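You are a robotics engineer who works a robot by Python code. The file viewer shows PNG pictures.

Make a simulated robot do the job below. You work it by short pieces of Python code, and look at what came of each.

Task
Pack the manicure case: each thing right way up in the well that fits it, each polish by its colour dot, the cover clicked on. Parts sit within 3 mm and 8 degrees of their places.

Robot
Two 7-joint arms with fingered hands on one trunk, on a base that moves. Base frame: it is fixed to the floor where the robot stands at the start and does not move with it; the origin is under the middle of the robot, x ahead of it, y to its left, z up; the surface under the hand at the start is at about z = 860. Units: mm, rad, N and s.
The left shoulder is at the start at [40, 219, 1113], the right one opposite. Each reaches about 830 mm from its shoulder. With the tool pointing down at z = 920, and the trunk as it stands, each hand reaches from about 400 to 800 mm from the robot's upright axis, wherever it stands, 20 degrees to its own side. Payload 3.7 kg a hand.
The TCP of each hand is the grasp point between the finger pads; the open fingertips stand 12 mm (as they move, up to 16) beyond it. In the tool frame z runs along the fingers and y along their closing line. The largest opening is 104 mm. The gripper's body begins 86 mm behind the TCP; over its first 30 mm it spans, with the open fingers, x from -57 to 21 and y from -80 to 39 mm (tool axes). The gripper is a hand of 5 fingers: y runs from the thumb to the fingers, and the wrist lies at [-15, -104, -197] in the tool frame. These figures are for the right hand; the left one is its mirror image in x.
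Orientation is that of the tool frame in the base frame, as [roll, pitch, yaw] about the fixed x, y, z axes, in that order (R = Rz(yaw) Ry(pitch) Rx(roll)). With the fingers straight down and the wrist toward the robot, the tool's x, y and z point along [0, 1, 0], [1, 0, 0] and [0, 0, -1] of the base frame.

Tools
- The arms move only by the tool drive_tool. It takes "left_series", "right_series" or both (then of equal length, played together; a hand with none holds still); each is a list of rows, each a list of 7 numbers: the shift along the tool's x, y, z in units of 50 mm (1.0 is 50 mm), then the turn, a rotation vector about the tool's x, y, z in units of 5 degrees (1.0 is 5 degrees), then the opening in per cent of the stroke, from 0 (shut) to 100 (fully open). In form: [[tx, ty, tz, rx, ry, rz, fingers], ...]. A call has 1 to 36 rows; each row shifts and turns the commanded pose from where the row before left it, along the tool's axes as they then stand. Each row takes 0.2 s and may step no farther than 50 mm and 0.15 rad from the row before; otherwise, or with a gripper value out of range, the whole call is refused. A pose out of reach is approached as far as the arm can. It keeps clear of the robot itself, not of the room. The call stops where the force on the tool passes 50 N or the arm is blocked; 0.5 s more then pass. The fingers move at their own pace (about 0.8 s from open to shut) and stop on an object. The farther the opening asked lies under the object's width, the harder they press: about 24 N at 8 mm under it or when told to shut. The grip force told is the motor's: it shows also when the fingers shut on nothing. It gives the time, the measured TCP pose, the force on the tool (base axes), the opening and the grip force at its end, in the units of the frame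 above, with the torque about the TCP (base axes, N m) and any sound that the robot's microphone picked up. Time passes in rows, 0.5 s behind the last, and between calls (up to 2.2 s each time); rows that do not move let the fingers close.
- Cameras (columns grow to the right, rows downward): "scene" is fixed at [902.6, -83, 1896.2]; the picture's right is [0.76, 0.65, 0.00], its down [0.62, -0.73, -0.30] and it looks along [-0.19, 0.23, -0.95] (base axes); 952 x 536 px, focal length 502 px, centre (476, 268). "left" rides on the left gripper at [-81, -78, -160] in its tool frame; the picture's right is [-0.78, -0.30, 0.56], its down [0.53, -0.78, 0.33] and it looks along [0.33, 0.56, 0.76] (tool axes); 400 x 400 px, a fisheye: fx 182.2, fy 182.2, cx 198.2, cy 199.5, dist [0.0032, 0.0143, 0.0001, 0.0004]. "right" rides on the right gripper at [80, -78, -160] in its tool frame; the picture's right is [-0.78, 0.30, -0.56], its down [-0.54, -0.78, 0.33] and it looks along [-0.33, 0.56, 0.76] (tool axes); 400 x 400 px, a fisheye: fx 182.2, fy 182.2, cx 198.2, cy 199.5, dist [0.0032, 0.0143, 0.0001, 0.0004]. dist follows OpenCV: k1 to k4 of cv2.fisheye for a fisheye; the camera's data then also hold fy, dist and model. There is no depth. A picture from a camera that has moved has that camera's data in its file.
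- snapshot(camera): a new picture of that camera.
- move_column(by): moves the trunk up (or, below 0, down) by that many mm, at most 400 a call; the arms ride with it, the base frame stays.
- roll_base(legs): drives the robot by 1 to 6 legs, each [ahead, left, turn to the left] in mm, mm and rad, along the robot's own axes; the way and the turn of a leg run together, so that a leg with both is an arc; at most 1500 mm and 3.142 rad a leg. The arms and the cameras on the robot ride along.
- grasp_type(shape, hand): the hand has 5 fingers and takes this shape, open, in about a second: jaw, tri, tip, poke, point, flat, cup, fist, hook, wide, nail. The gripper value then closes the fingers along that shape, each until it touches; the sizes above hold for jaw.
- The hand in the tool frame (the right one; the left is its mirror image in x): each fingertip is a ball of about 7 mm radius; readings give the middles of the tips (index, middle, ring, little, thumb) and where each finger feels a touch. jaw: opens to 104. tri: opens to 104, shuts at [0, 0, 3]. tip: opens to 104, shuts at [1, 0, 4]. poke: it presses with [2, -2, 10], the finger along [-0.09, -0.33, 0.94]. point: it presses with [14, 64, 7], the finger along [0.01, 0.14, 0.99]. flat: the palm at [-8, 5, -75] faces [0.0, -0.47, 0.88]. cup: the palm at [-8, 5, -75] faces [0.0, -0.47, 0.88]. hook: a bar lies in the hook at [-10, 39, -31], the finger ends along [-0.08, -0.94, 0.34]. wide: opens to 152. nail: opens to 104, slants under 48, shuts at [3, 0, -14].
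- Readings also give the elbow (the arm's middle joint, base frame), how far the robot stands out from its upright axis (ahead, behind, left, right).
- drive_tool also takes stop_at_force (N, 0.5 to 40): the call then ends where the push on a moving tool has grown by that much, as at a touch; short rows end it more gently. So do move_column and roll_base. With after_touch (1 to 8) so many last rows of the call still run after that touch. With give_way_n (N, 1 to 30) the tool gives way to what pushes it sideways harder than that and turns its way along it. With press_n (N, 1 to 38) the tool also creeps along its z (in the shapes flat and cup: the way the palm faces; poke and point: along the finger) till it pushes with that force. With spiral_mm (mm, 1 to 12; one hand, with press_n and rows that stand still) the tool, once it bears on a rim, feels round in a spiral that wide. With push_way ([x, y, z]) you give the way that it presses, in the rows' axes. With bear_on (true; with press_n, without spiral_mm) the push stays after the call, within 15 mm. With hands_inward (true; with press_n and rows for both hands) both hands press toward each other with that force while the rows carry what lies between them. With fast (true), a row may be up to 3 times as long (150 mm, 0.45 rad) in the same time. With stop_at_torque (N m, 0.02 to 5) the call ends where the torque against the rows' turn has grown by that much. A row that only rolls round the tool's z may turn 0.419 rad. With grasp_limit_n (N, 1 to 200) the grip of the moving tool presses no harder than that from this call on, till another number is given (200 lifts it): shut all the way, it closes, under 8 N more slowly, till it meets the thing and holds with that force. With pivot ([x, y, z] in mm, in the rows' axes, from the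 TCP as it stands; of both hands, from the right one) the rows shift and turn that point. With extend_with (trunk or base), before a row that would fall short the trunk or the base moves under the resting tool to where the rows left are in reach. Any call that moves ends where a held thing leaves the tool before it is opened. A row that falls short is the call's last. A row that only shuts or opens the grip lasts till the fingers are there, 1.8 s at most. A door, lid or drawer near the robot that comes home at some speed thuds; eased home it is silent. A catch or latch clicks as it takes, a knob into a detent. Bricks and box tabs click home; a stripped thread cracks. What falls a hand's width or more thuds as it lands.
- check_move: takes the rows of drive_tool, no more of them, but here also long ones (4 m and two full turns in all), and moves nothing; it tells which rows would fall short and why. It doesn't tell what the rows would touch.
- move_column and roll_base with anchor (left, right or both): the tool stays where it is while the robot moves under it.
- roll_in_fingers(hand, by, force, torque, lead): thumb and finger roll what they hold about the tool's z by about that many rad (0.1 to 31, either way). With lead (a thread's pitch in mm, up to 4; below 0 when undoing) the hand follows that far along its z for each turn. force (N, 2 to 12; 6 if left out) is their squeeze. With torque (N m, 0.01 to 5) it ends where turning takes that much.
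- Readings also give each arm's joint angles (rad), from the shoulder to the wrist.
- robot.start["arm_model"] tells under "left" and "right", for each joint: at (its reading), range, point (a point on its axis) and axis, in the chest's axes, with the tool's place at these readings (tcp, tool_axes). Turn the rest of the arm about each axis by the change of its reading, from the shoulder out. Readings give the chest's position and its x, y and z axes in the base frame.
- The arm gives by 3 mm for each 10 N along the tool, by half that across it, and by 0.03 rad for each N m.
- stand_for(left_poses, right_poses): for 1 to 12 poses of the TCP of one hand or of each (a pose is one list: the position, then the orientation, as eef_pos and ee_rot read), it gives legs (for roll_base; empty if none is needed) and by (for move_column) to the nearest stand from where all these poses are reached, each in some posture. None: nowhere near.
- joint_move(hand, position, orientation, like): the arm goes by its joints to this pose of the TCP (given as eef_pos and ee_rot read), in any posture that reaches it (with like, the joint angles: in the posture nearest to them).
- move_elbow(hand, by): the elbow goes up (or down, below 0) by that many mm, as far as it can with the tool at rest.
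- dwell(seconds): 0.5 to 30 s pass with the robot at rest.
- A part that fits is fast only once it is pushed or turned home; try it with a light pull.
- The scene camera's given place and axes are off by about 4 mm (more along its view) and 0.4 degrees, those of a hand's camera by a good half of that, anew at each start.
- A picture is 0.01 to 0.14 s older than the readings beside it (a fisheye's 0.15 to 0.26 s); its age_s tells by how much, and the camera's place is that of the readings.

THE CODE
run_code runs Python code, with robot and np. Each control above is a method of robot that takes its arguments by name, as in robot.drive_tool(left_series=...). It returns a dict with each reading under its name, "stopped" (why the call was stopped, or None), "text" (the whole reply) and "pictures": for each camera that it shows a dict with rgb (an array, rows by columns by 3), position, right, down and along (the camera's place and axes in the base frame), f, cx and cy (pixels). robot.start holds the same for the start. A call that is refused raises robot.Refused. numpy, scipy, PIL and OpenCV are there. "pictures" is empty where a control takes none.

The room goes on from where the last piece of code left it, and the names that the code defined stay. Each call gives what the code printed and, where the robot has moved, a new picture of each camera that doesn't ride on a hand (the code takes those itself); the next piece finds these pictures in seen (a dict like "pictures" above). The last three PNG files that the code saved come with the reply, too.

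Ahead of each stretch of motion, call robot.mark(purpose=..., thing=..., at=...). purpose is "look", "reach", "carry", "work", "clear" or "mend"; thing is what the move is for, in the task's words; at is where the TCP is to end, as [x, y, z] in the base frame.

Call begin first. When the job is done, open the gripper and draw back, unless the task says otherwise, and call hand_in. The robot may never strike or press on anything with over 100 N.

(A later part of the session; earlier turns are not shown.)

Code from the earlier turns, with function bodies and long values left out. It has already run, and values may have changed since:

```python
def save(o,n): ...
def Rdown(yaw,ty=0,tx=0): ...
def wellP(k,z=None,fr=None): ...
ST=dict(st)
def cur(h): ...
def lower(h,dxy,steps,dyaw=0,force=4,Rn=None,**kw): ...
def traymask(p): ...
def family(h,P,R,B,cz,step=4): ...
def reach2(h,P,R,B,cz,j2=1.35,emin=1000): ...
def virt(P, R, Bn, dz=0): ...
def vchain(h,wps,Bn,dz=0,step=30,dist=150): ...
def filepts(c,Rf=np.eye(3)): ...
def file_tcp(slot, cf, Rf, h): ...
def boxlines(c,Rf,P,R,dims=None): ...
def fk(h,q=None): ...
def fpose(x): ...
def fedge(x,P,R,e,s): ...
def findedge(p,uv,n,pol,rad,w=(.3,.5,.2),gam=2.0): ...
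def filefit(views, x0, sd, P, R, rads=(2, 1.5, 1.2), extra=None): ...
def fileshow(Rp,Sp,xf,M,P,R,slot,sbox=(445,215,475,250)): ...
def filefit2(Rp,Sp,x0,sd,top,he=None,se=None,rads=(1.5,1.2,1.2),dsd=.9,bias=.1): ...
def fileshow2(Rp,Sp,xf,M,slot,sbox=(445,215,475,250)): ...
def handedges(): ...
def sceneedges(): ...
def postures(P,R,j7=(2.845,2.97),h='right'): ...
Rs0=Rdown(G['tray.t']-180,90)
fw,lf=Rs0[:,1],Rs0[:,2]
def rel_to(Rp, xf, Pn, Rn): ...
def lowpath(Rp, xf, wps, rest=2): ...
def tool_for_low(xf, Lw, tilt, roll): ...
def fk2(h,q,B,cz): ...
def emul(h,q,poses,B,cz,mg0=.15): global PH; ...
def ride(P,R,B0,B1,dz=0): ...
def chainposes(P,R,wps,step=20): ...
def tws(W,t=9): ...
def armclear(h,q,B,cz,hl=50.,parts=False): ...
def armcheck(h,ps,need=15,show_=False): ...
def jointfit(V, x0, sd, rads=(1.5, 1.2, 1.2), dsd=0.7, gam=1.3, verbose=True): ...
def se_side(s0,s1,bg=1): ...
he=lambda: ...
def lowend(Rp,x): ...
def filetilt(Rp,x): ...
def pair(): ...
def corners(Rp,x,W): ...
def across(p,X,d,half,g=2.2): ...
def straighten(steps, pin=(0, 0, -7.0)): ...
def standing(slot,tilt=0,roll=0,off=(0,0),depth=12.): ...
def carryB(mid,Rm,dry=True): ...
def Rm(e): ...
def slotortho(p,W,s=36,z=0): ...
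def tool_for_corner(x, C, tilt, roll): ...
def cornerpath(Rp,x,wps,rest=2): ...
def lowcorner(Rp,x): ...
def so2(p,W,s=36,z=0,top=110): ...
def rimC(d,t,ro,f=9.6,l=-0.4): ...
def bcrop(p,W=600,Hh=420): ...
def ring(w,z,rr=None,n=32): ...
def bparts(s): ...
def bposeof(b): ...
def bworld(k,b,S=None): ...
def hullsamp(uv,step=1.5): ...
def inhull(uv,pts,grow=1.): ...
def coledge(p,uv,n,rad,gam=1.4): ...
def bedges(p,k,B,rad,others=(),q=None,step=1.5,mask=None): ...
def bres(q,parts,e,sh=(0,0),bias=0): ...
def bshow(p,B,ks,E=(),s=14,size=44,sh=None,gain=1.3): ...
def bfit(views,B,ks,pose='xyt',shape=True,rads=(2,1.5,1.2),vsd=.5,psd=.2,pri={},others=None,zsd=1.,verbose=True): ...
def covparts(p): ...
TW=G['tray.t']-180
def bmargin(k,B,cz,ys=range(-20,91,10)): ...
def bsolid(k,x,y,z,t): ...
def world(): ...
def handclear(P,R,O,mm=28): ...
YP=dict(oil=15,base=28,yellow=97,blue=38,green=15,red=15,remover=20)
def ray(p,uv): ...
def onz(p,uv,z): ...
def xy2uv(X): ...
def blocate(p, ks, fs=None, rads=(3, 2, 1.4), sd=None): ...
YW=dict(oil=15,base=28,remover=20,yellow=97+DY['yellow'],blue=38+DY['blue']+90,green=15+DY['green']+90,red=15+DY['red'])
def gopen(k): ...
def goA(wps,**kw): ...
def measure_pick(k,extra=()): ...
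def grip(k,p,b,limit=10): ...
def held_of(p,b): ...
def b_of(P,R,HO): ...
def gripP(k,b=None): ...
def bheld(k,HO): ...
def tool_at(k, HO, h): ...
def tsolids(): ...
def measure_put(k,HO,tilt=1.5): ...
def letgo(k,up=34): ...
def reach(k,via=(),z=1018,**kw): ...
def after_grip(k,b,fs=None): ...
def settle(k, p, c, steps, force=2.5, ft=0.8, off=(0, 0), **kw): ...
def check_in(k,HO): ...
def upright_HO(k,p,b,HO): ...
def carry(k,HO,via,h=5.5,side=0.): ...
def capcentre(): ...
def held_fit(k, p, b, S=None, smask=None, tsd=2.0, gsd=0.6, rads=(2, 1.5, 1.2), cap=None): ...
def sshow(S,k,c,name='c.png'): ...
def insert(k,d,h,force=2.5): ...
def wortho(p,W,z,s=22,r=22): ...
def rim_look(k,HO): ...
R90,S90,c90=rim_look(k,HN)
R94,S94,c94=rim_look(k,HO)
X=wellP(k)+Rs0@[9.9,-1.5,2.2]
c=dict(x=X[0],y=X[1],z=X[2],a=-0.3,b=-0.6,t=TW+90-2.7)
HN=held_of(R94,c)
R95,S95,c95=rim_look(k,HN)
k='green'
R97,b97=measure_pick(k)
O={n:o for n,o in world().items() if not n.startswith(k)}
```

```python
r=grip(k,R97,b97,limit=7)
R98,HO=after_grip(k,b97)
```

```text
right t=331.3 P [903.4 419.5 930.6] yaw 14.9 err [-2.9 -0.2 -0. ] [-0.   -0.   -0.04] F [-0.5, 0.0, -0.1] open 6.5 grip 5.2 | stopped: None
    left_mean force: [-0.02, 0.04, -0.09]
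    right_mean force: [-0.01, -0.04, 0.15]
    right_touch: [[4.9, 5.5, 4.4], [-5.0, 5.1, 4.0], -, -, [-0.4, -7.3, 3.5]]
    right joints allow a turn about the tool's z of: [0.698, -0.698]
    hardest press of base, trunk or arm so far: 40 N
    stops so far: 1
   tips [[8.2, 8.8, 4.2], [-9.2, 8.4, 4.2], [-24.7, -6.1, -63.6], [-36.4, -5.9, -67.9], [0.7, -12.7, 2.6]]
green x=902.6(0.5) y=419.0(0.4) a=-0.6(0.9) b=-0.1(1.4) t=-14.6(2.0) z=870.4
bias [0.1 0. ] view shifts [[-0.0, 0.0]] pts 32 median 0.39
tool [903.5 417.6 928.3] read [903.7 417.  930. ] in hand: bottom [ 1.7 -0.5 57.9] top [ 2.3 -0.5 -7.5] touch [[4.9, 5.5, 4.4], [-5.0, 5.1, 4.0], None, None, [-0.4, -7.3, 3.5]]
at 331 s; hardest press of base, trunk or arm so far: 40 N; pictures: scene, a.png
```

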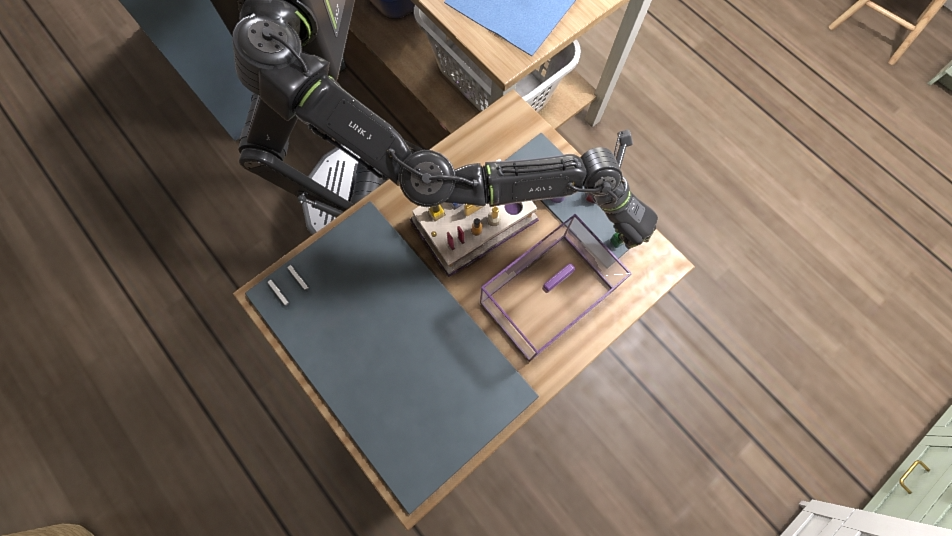

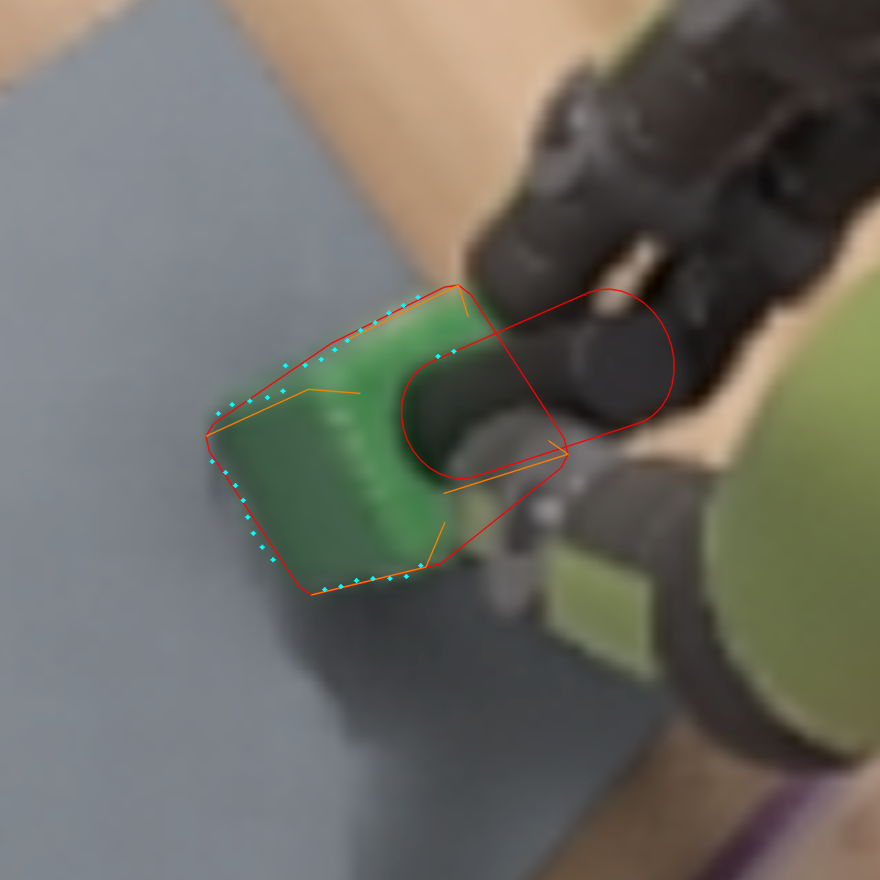

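```python
HO=upright_HO(k,R98,dict(b97,t=-16.5),HO);HO=(np.r_[HO[0][:2],59.8],HO[1]);print(HO[0].round(1))
wps=carry(k,HO,[(770,420,962),(640,385,958)],h=4.5)
r=goA(wps,hp=bheld(k,HO),blend=[22,60,50,14],v=38,acc=9);print(ST['right_fingertips'],ST['right_joint angles'])
R99,S99,c99=rim_look(k,HO)
c=held_fit(k,R99,c99)
```

```text
[-0.1 -0.  59.8]
rows 20 clearance [('held-tray', (4.5, 17)), ('held-thandle', (18.0, 15)), ('held-removercap', (20.6, 9)), ('held-bluebody', (23.6, 19)), ('thandle', (26.8, 17)), ('bluecap', (26.9, 17))]
arm clearance (elbow, forearm, wrist) [106. 104. 109.] end [ 0.89  1.34 -0.94  2.02  1.82 -1.08 -0.69] elbow [ 528.  -73. 1180.] jump 0.20
right t=336.0 P [605.5 293.  986.4] yaw 104.9 err [ 2.   0.2 -2.8] [ 0.07 -0.   -0.05] F [0.0, -0.8, -0.3] open 5.7 grip 5.2 | stopped: None
    left_mean force: [-0.33, -0.23, -0.08]
    right_mean force: [0.19, 0.15, -0.57]
    right_touch: [[4.4, 4.6, 3.7], [-4.7, 5.2, 4.7], -, -, [0.1, -7.4, 3.0]]
    right joints allow a turn about the tool's z of: [2.967, -2.793]
    hardest press of base, trunk or arm so far: 40 N
    stops so far: 1
[[8.2, 8.8, 4.2], [-8.9, 8.2, 4.3], [-25.7, -4.3, -64.3], [-36.3, -6.3, -70.1], [0.1, -12.6, 3.3]] [0.881, 1.34, -0.927, 2.014, 1.826, -1.087, -0.707]
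by grip model: base at (up,fwd,left) [4.6 1.1 2.1] tilt 0.0 0.0 turn 0.2 read [605.8 290.5 985.8] seen [605.5 292.  988.7]
  shift per mm of height (fwd,left) [0.11 0.47]
  shift per mm of height (fwd,left) [-0.4   0.28]
x=605.7(0.2) y=290.0(0.3) a=-1.6(0.7) b=-0.5(0.6) t=73.9(1.2) | to go [-1.62  0.24] turn -0.2 above rim 4.6 in hand [ 0.4 -1.9 59.8] [ 0.    0.   -0.35]
at 336 s; hardest press of base, trunk or arm so far: 40 N; pictures: scene, a.png, b.png
```

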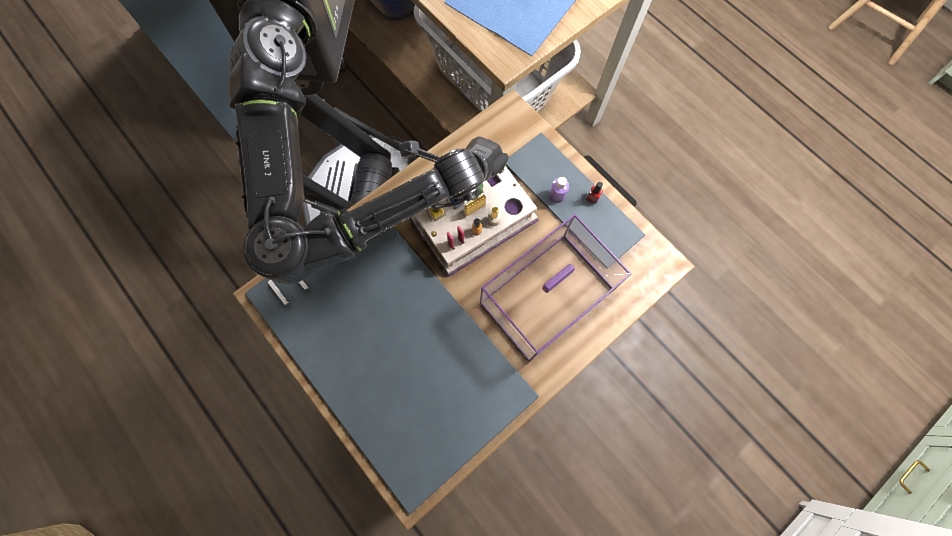

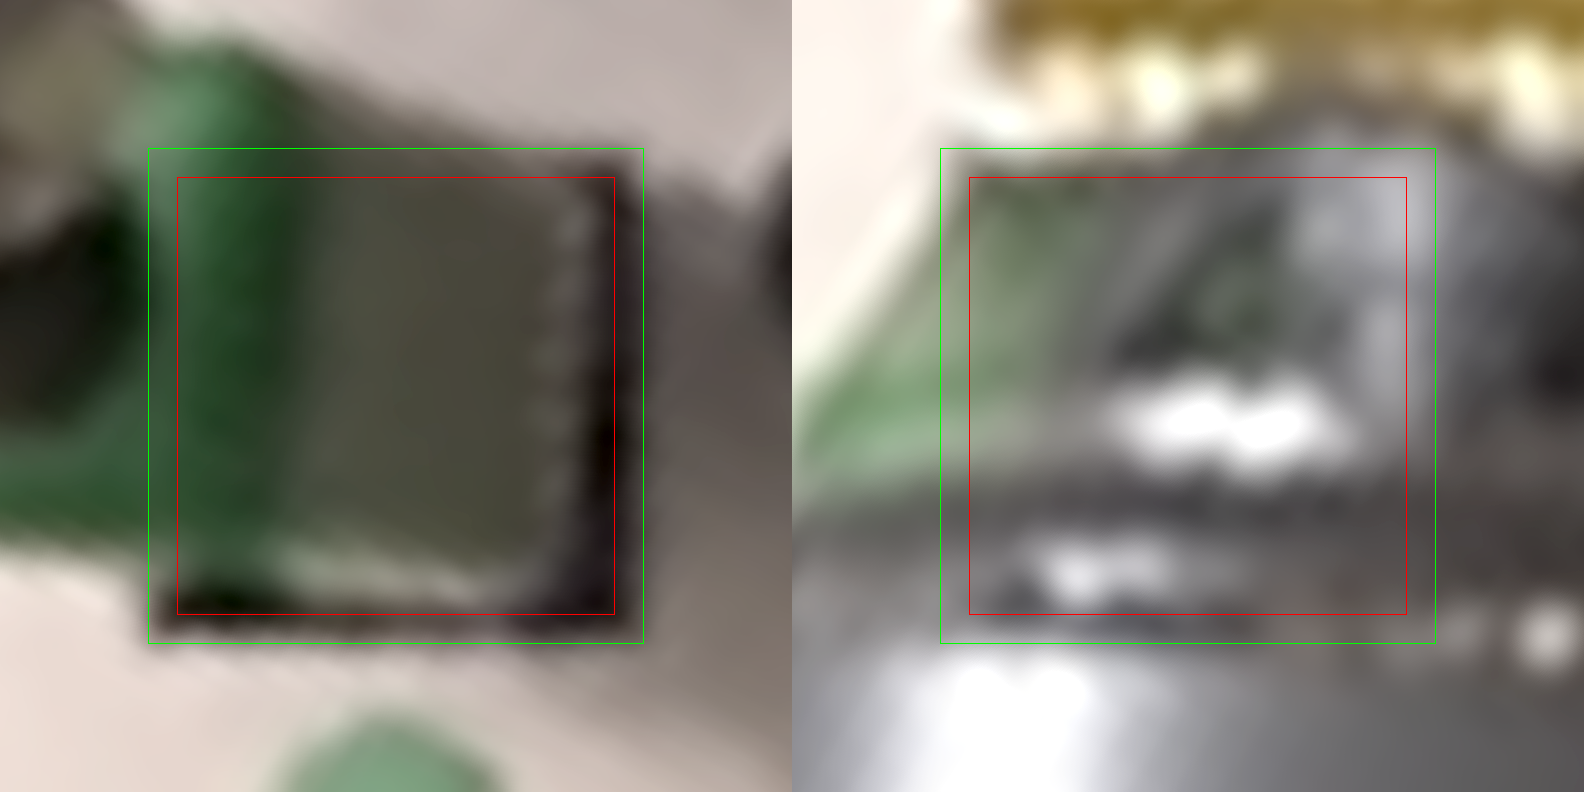

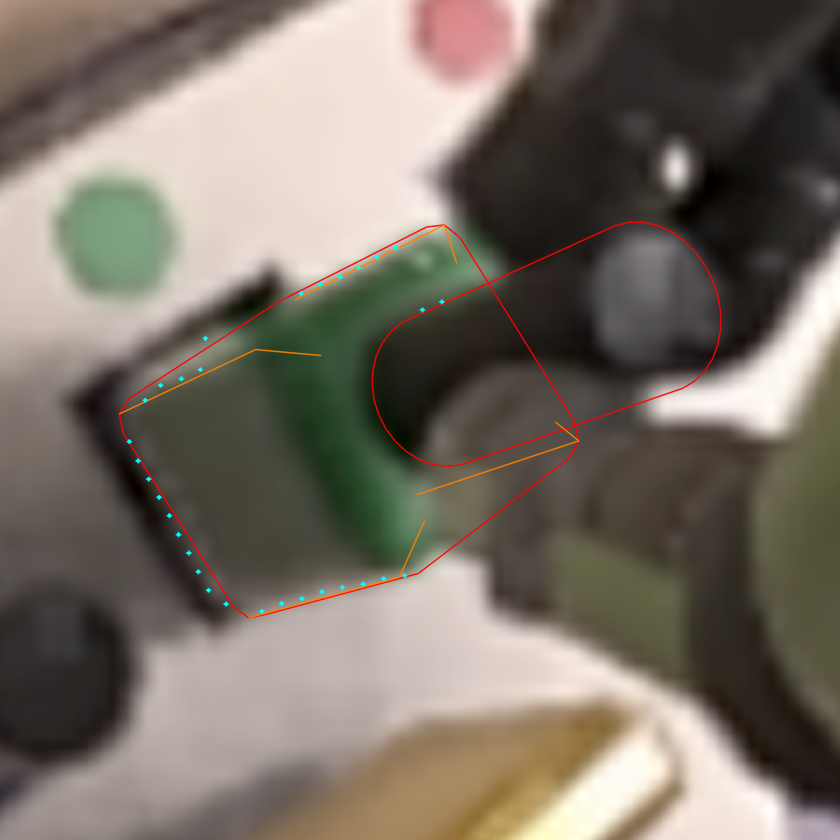

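```python
X=wellP(k)+Rs0@[4.6,1.2,0.3];c=dict(x=X[0],y=X[1],z=X[2],a=-0.6,b=-0.2,t=TW+90-2.8);HN=held_of(R99,c)
r=settle(k,R99,c,[0.3,0.3,0.])
R100,S100,c100=rim_look(k,HN)
```

```text
right t=337.1 P [603.6 293.2 988.6] yaw 107.7 err [-0.8  0.6  2.8] [-0.02  0.13  0.01] F [0.6, -0.1, -0.4] open 5.7 grip 5.3 | stopped: None
    left_mean force: [-0.03, -0.09, 0.2]
    right_mean force: [0.0, 0.0, -0.45]
    right_touch: [[4.5, 4.6, 3.9], [-4.7, 5.1, 5.2], -, -, [-0.2, -7.2, 3.1]]
    right joints allow a turn about the tool's z of: [2.967, -2.793]
    hardest press of base, trunk or arm so far: 40 N
    stops so far: 1
went down -2.2
by grip model: base at (up,fwd,left) [ 4.  -1.4  1.4] tilt 0.0 -0.0 turn 0.0 read [603.9 290.7 988. ] seen [603.4 293.2 988. ]
  shift per mm of height (fwd,left) [0.09 0.49]
  shift per mm of height (fwd,left) [-0.4   0.28]
at 337 s; hardest press of base, trunk or arm so far: 40 N; pictures: scene, a.png
```

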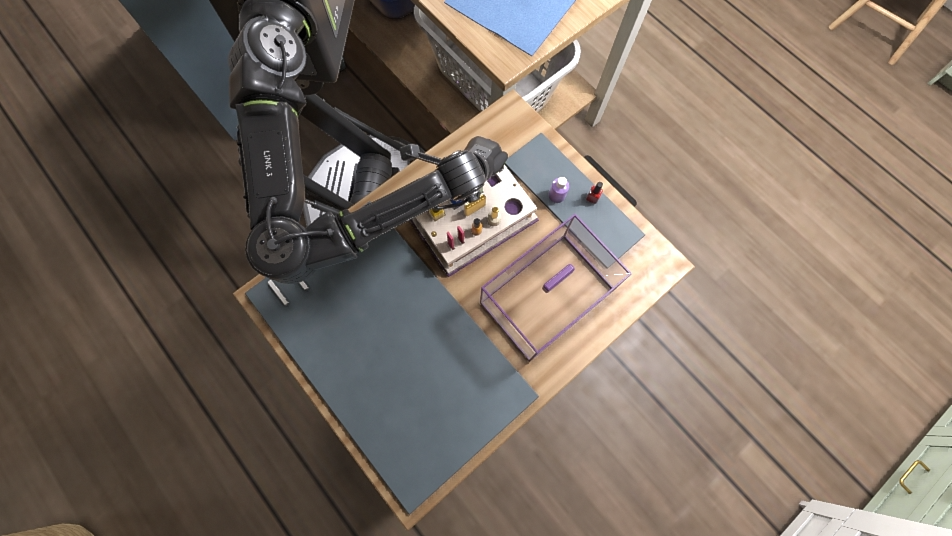

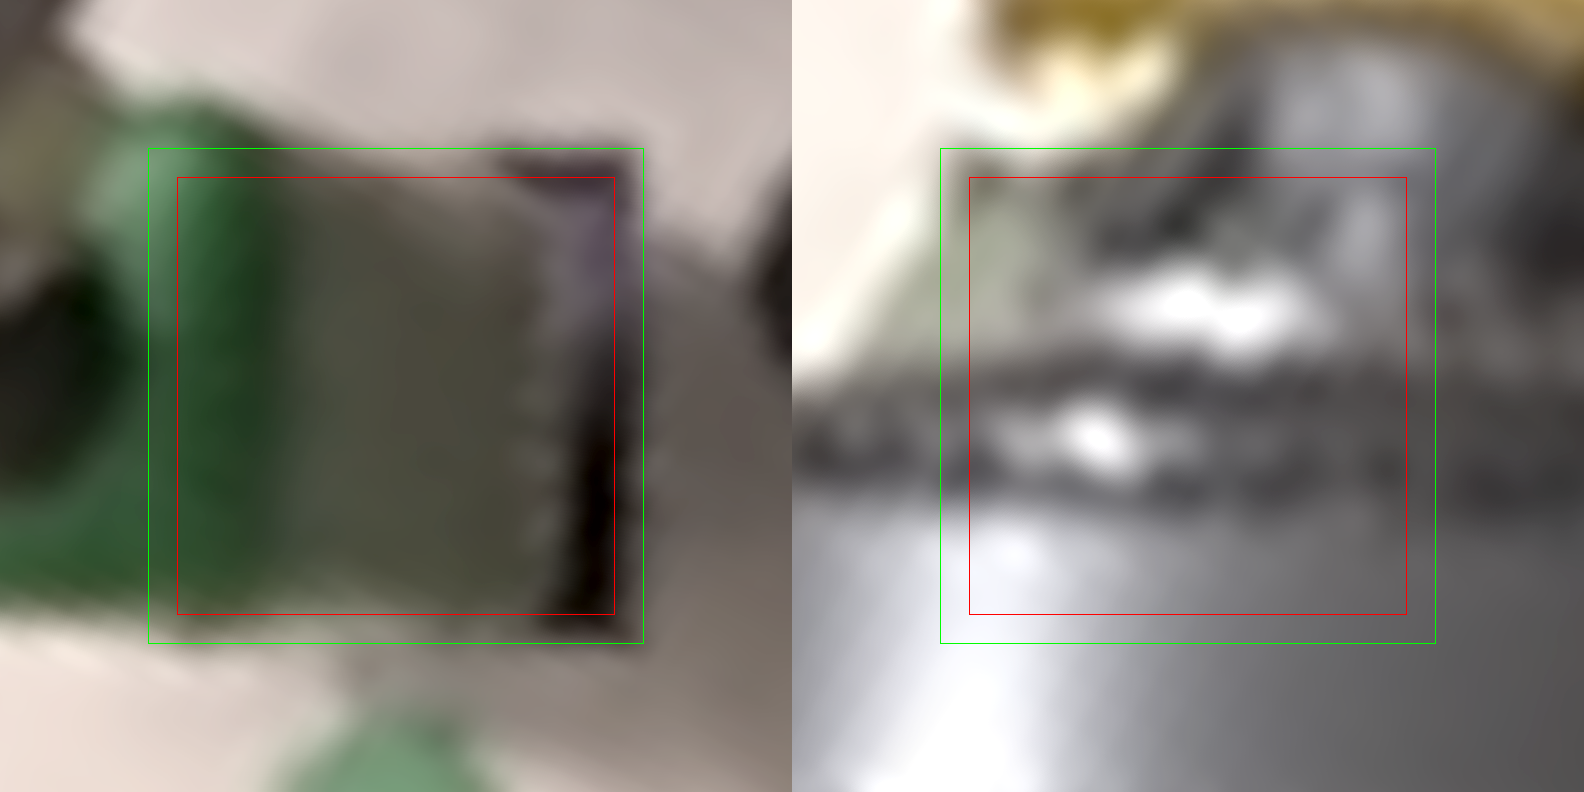

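```python
r=insert(k,(1.3*fw-1.1*lf)[:2],2.7)
R101,c101=check_in(k,HN)
```

```text
right t=338.5 P [606.3 292.6 985.7] yaw 107.7 err [ 1.8  0.8 13.6] [0. 0. 0.] F [-0.5, -0.3, -0.7] open 5.1 grip 5.5 | stopped: stopped in row 4 (right hand): the force on the tool changed by as much as was asked; the commanded pose now lies on the row's line, as far along as the tool got
    right_touch: [[5.1, 4.0, 3.5], [-5.9, 4.7, 3.8], -, -, [0.4, -7.2, 3.0]]
    right joints allow a turn about the tool's z of: [2.967, -2.793]
    hardest press of base, trunk or arm so far: 40 N
    stops so far: 1
    stopped in row 4 (right hand): the force on the tool changed by as much as was asked; the commanded pose now lies on the row's line, as far along as the tool got
went down 2.9 of 14.7
by grip model: to go [-1.31 -0.08] above rim 2.4 tilt -0.1 -0.0 turn 0.1 read [606.6 290.1 985.1] seen [605.7 291.6 986.5]
at 338 s; hardest press of base, trunk or arm so far: 40 N; pictures: scene, a.png
```

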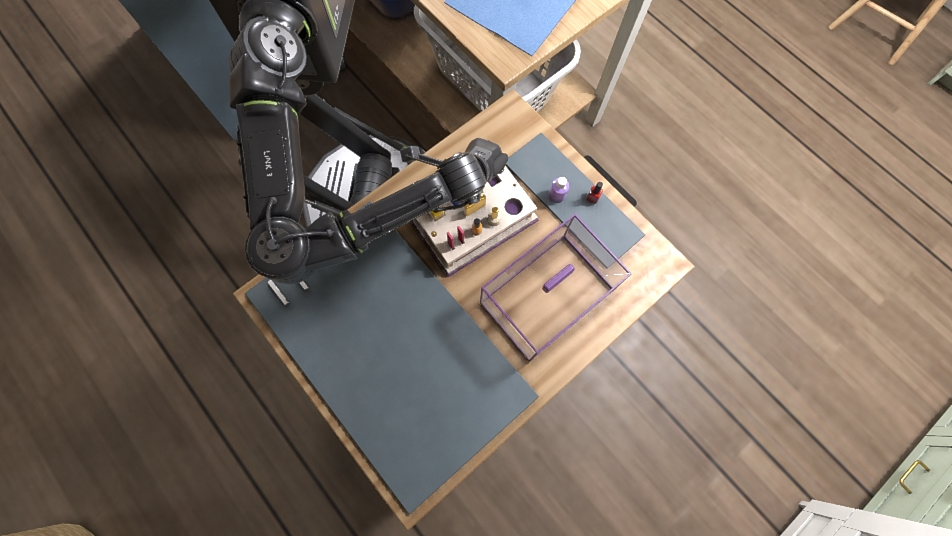

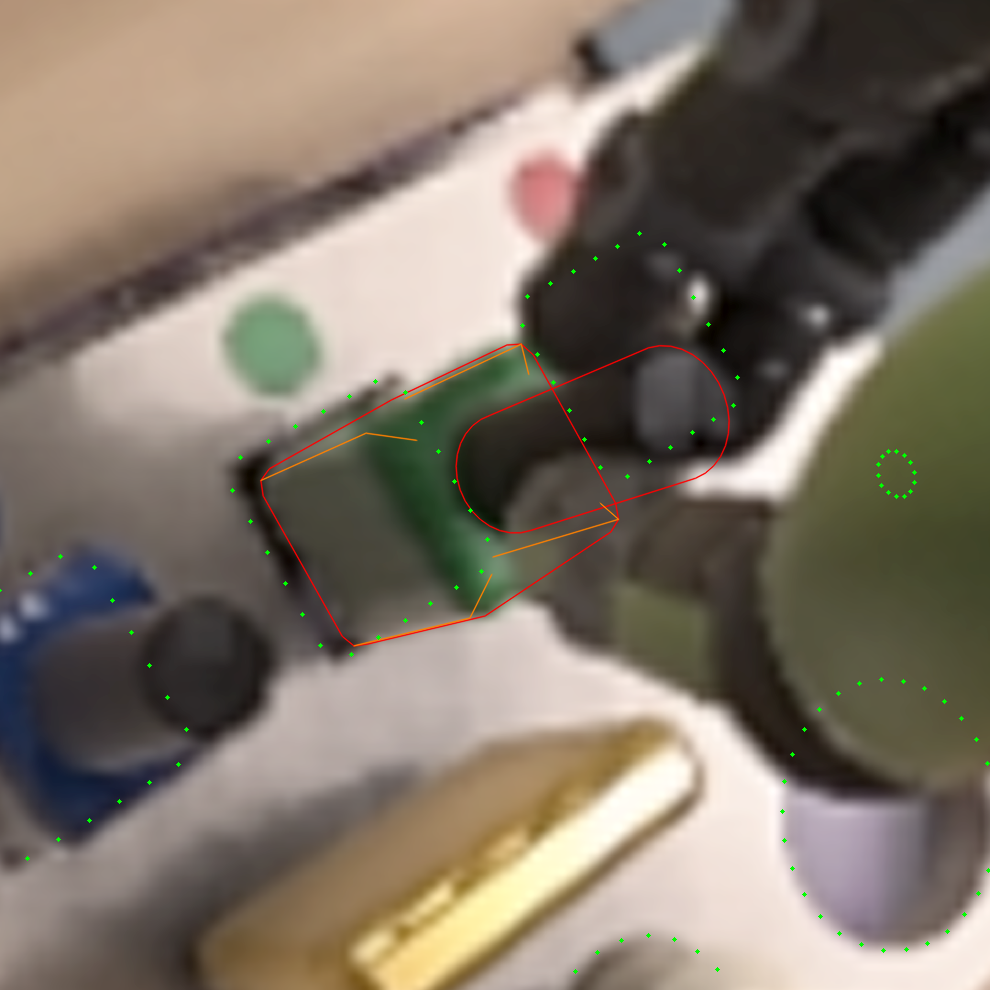

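```python
R102,S102,c102=rim_look(k,HN)
save(np.hstack([wortho(q,wellP(kk),0,s=12) for q,kk in((R90,'yellow'),(R95,'blue'),(R102,'green'))]),'b.png')
```

```text
by grip model: base at (up,fwd,left) [2.4 1.2 0.4] tilt -0.0 -0.0 turn 0.1 read [606.6 290.1 985.1] seen [605.7 291.6 986.5]
  shift per mm of height (fwd,left) [0.08 0.49]
  shift per mm of height (fwd,left) [-0.4   0.28]
at 338 s; hardest press of base, trunk or arm so far: 40 N; pictures: a.png, b.png
```

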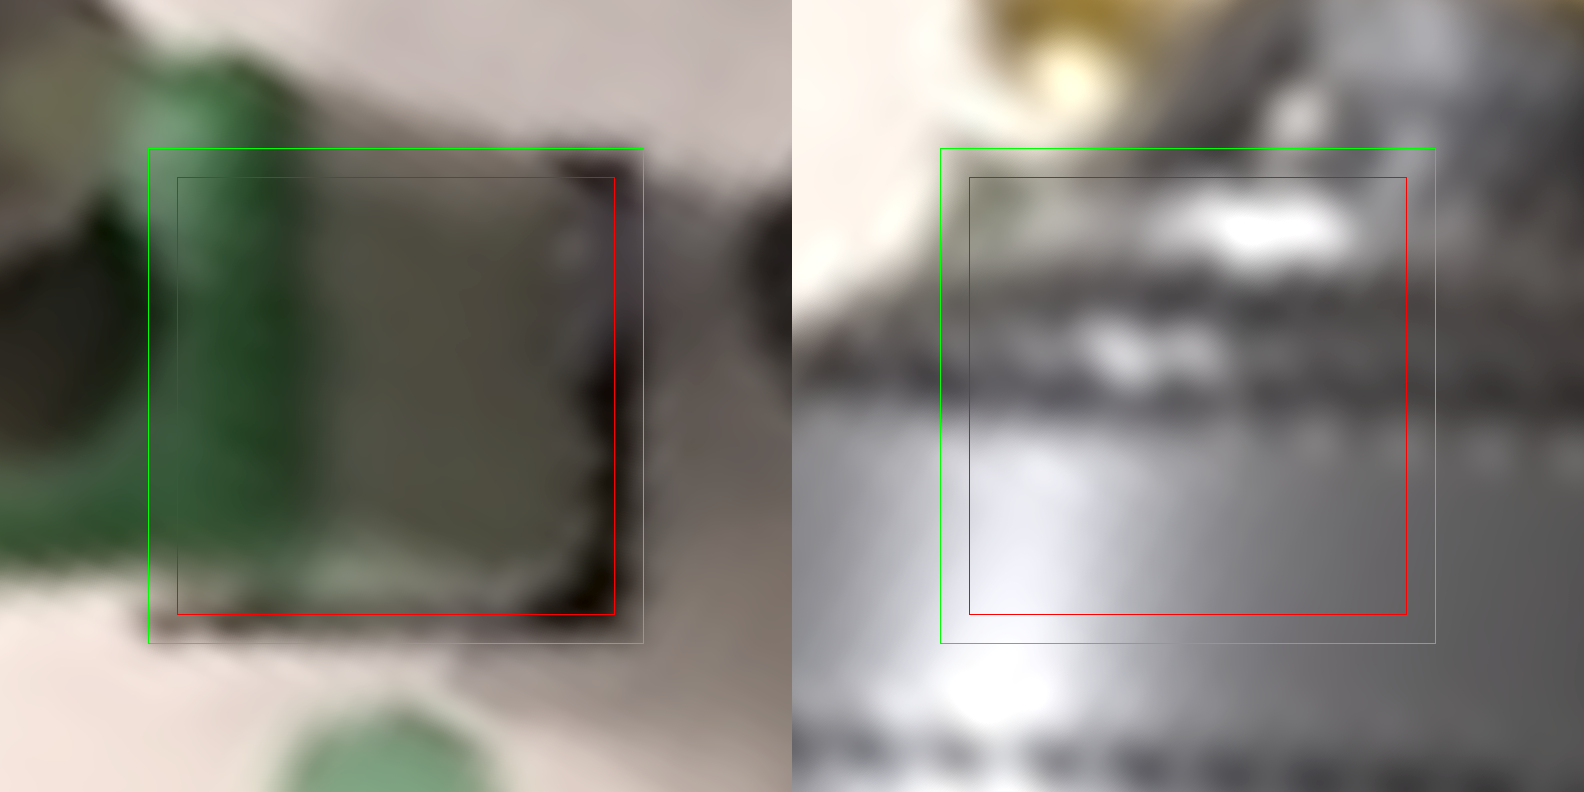

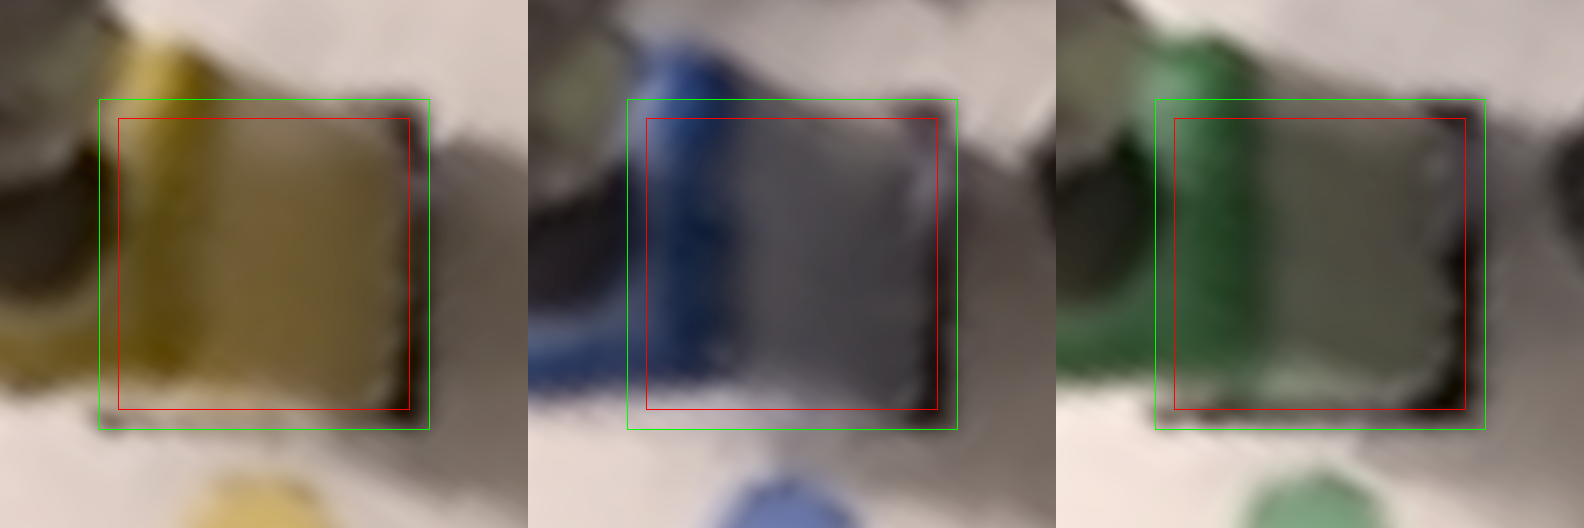

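```python
z0=cur('right')[0][2]
r=lower('right',(-0.8*fw-0.6*lf)[:2],[0,0.2,1.0,2.2,2.8,2.8,2.4,1.4,1.0,.8],force=2.5);print('went down %.1f'%(z0-cur('right')[0][2]))
R103,c103=check_in(k,HN)
```

```text
right t=340.8 P [604.2 290.8 970.7] yaw 107.7 err [-1.2 -1.4 -0.4] [ 0.03 -0.11  0.  ] F [-0.1, -0.8, 1.2] open 5.5 grip 4.5 | stopped: None
    right_touch: [[5.0, 3.8, 4.5], [-6.1, 4.0, 3.6], -, -, [0.1, -6.8, 2.7]]
    right joints allow a turn about the tool's z of: [2.967, -2.793]
    hardest press of base, trunk or arm so far: 40 N
    stops so far: 1
went down 15.0
by grip model: to go [0.06 0.31] above rim -11.0 tilt 0.0 0.1 turn 0.1 read [604.5 288.3 970.1] seen [604.4 291.1 973.1]
at 341 s; hardest press of base, trunk or arm so far: 40 N; pictures: scene, a.png
```

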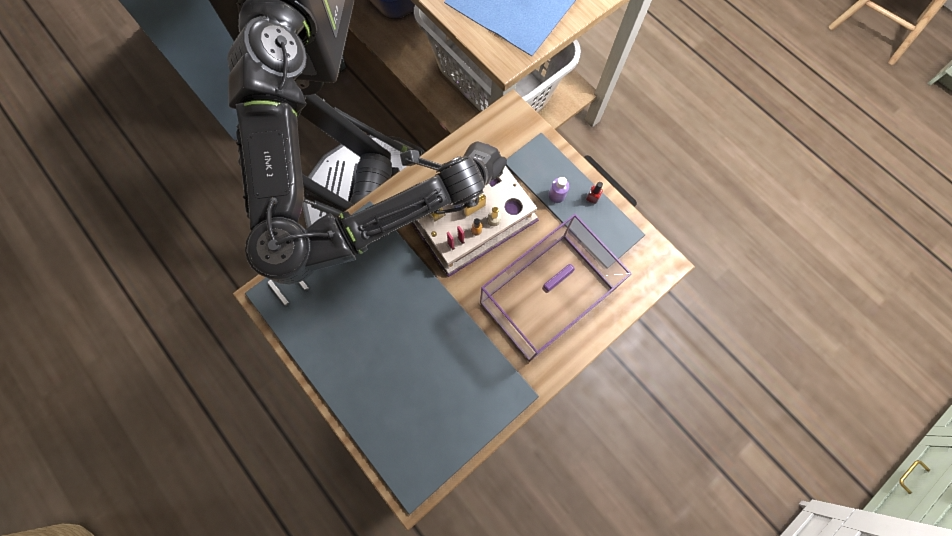

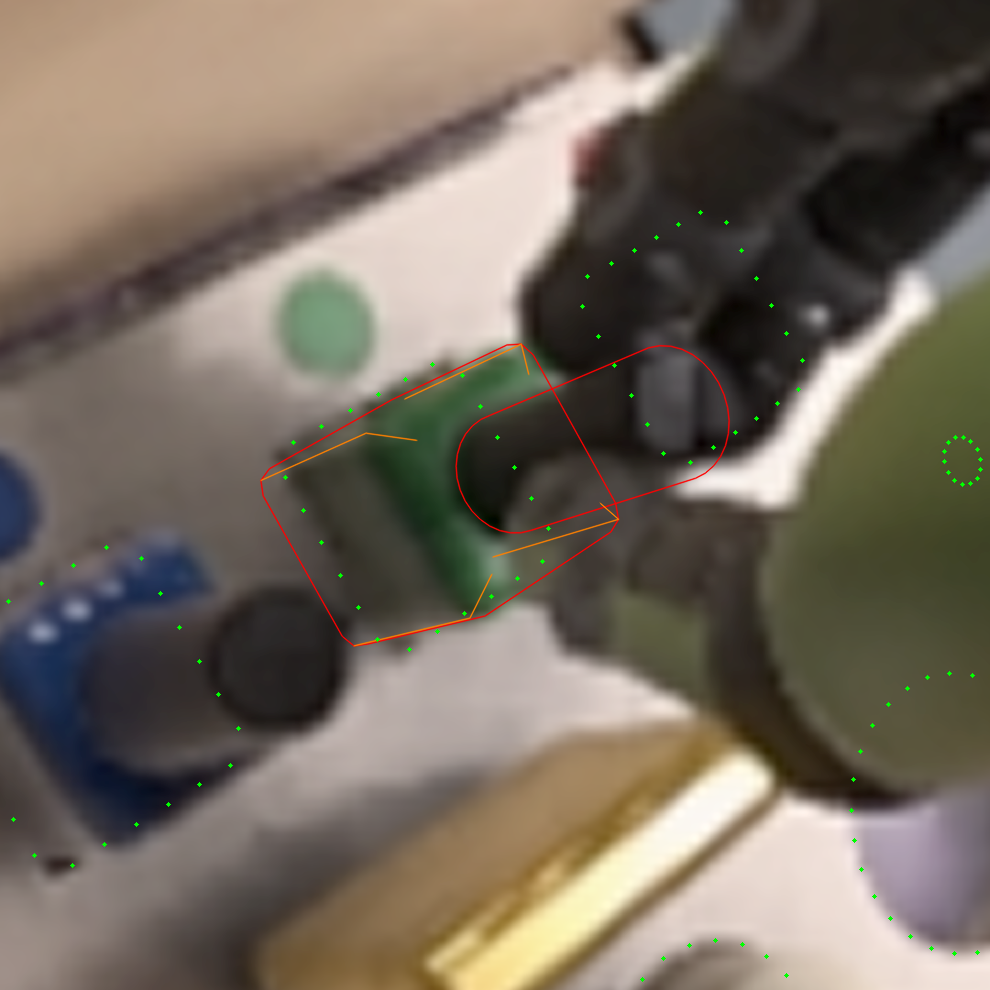

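```python
letgo('green',up=36)
k='red';YP['red']=20;YW['red']=20+TW-9
r=reach(k,z=1010)
R104,b104=measure_pick(k)
O={n:o for n,o in world().items() if not n.startswith(k)};print(handclear(gripP(k),Rdown(YP[k]),O,29),ST['right_joint angles'])
```

```text
right t=342.8 P [ 604.5  290.5 1006.7] yaw 107.7 err [ 0.3 -0.3  0. ] [ 0.02 -0.05 -0.06] F [1.1, 0.4, 1.1] open 23.2 grip 0.0 | stopped: None
    right joints allow a turn about the tool's z of: [2.967, -2.793]
    hardest press of base, trunk or arm so far: 40 N
    stops so far: 1
rows 18 clearance [('redcap', (17.2, 15)), ('greencap', (20.3, 0)), ('bluecap', (30.0, 0)), ('thandle', (30.5, 2)), ('removercap', (42.8, 17)), ('redbody', (43.7, 17))]
arm clearance (elbow, forearm, wrist) [ 92.  99. 169.] end [ 1.14  0.56 -1.06  1.32  0.65 -1.31  0.91] elbow [ 593.  154. 1119.] jump 0.16
right t=347.3 P [800.  473.  960.3] yaw 20.4 err [-0.5  1.6  1.9] [ 0.12 -0.17  0.41] F [0.2, 0.5, 0.1] open 27.9 grip 0.2 | stopped: None
    left_mean force: [-0.02, -0.14, 0.05]
    right_mean force: [0.05, 0.07, -0.22]
    right joints allow a turn about the tool's z of: [1.222, -1.396]
    hardest press of base, trunk or arm so far: 40 N
    stops so far: 1
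e [-0.7 -1.3  0.2 -2.8 -1.8 -0.6] tool [799.8 471.1 959.2] read [800.3 470.5 959.7] bottle moved [0.1 0. ] to go [  1.   -2.3 -29.3]
(30, 'removerbody') [1.159, 0.572, -1.079, 1.33, 0.668, -1.309, 0.911]
at 347 s; hardest press of base, trunk or arm so far: 40 N; pictures: scene, a.png
```

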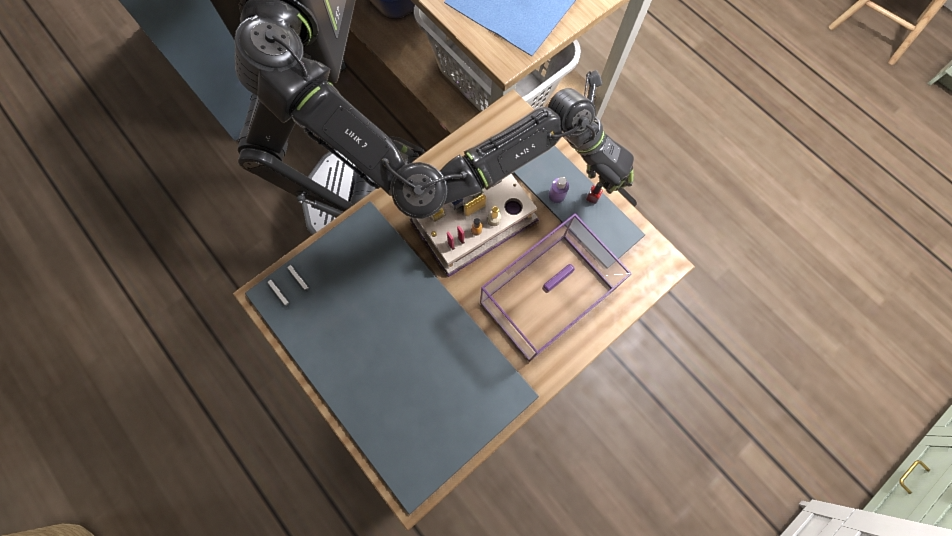

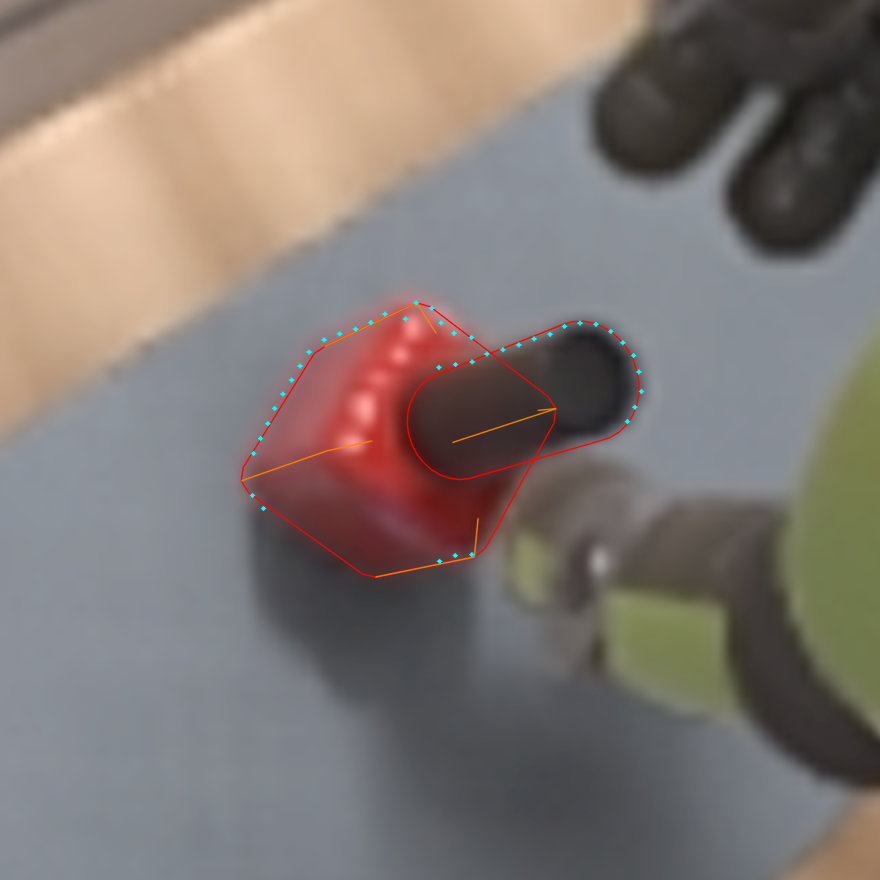

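```python
r=grip(k,R104,b104,limit=7)
R105,HO=after_grip(k,b104)
```

```text
right t=349.9 P [800.5 470.5 929.5] yaw 19.8 err [-0.5 -0.2 -1.1] [ 0.19  0.2  -0.4 ] F [-0.1, -0.8, -0.7] open 6.0 grip 4.7 | stopped: None
    left_mean force: [0.01, -0.04, -0.04]
    right_mean force: [0.24, -0.08, 0.29]
    right_touch: [[4.1, 4.9, 3.7], [-5.8, 6.8, 3.9], -, -, [-0.7, -4.7, 3.1]]
    right joints allow a turn about the tool's z of: [1.222, -1.396]
    hardest press of base, trunk or arm so far: 40 N
    stops so far: 1
   tips [[8.8, 7.3, 4.3], [-9.2, 10.4, 4.1], [-25.1, -6.4, -59.2], [-35.9, -7.8, -65.6], [0.1, -11.6, 3.1]]
red x=800.9(0.6) y=469.0(0.4) a=-0.1(1.2) b=0.2(1.5) t=15.5(2.0) z=870.4
bias [0.01 0.  ] view shifts [[-0.0, -0.0]] pts 19 median 0.12
tool [800.5 469.  929.5] read [800.8 468.  928.9] in hand: bottom [-0.4  0.5 59.1] top [-0.   0.6 -6.3] touch [[4.1, 4.9, 3.7], [-5.8, 6.8, 3.9], None, None, [-0.7, -4.7, 3.1]]
at 350 s; hardest press of base, trunk or arm so far: 40 N; pictures: scene, a.png
```

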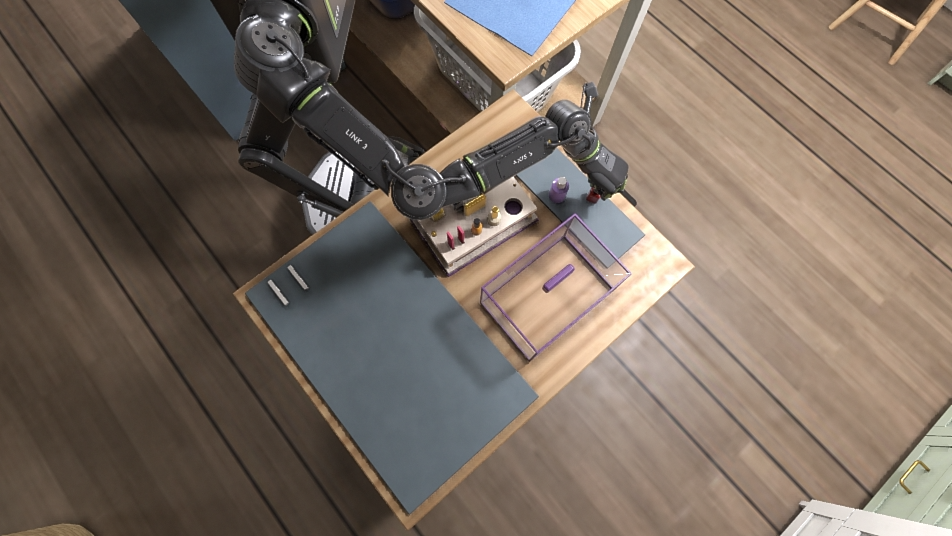

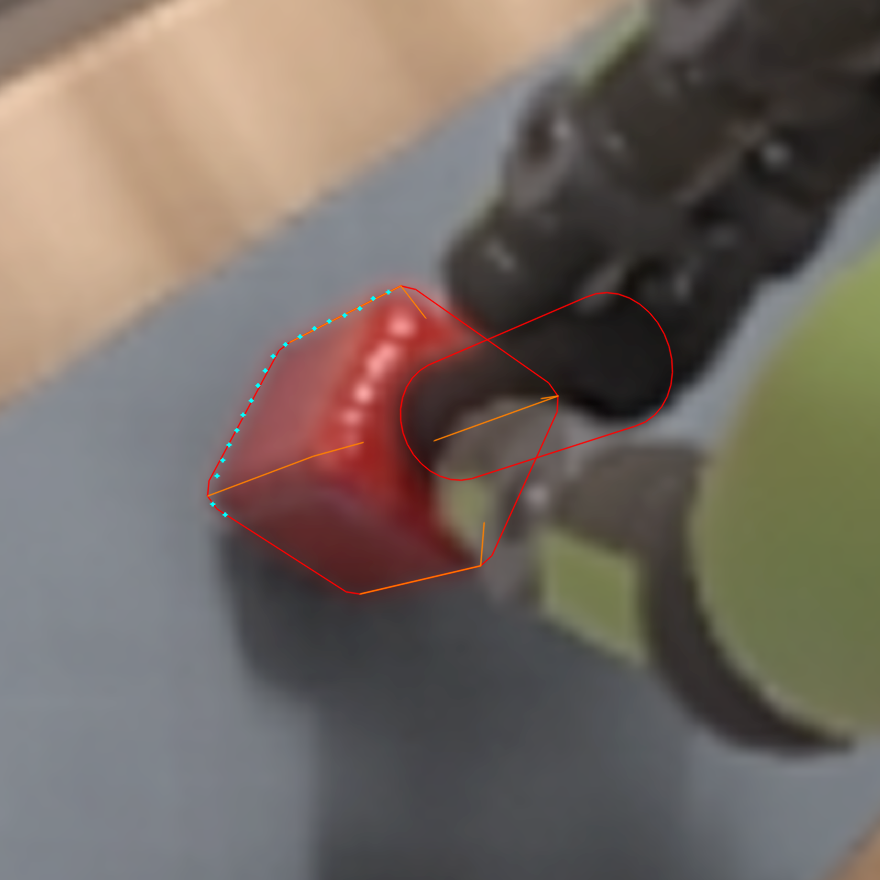

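```python
HO=upright_HO(k,R105,dict(b104,t=14.),HO);print(HO[0].round(1));YW['red']=20+TW-14
wps=carry(k,HO,[(700,410,960)],h=5)
r=goA(wps,hp=bheld(k,HO),blend=[22,60,14],v=34,acc=8);print(ST['right_fingertips'],ST['right_joint angles'])
R106,S106,c106=rim_look(k,HO)
c=held_fit(k,R106,c106)
```

```text
[-1.   1.5 59.1]
rows 16 clearance [('held-tray', (5.0, 13)), ('held-removercap', (18.0, 6)), ('held-greenbody', (23.7, 15)), ('held-post6', (27.2, 10)), ('greencap', (27.6, 15)), ('held-greencap', (30.4, 12))]
arm clearance (elbow, forearm, wrist) [ 86.  92. 146.] end [ 1.51  0.88 -1.65  2.24  0.91 -1.84  2.09] elbow [ 604.   66. 1210.] jump 0.22
right t=353.3 P [616.8 339.1 988.7] yaw -10.4 err [ 0.8 -0.7 -0.3] [-0.46  0.07  0.13] F [0.0, 0.3, -0.1] open 4.9 grip 6.8 | stopped: None
    left_mean force: [0.35, -0.19, -0.18]
    right_mean force: [0.4, -0.32, -0.79]
    right_touch: [[5.0, 5.6, 4.8], [-6.3, 7.1, 4.0], -, -, [-1.3, -5.3, 2.2]]
    right joints allow a turn about the tool's z of: [1.047, -4.712]
    hardest press of base, trunk or arm so far: 40 N
    stops so far: 1
[[8.8, 7.3, 4.3], [-9.2, 10.4, 4.1], [-25.2, -4.4, -65.5], [-37.6, -4.9, -69.7], [0.1, -11.6, 3.1]] [1.271, 0.885, -1.375, 2.244, 0.806, -1.958, 1.965]
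by grip model: base at (up,fwd,left) [ 6.9  0.3 -0.4] tilt -0.3 0.0 turn -0.2 read [617.1 336.6 988.1] seen [616.4 337.2 990.2]
  shift per mm of height (fwd,left) [ 0.39 -0.31]
  shift per mm of height (fwd,left) [-0.4   0.33]
x=615.9(0.4) y=336.4(0.3) a=0.2(0.7) b=1.7(0.7) t=-14.0(1.4) | to go [ 1.69 -0.12] turn -2.3 above rim 6.9 in hand [-0.8 -0.4 59.1] [ 0.    0.   -0.03]
at 353 s; hardest press of base, trunk or arm so far: 40 N; pictures: scene, a.png, b.png
```

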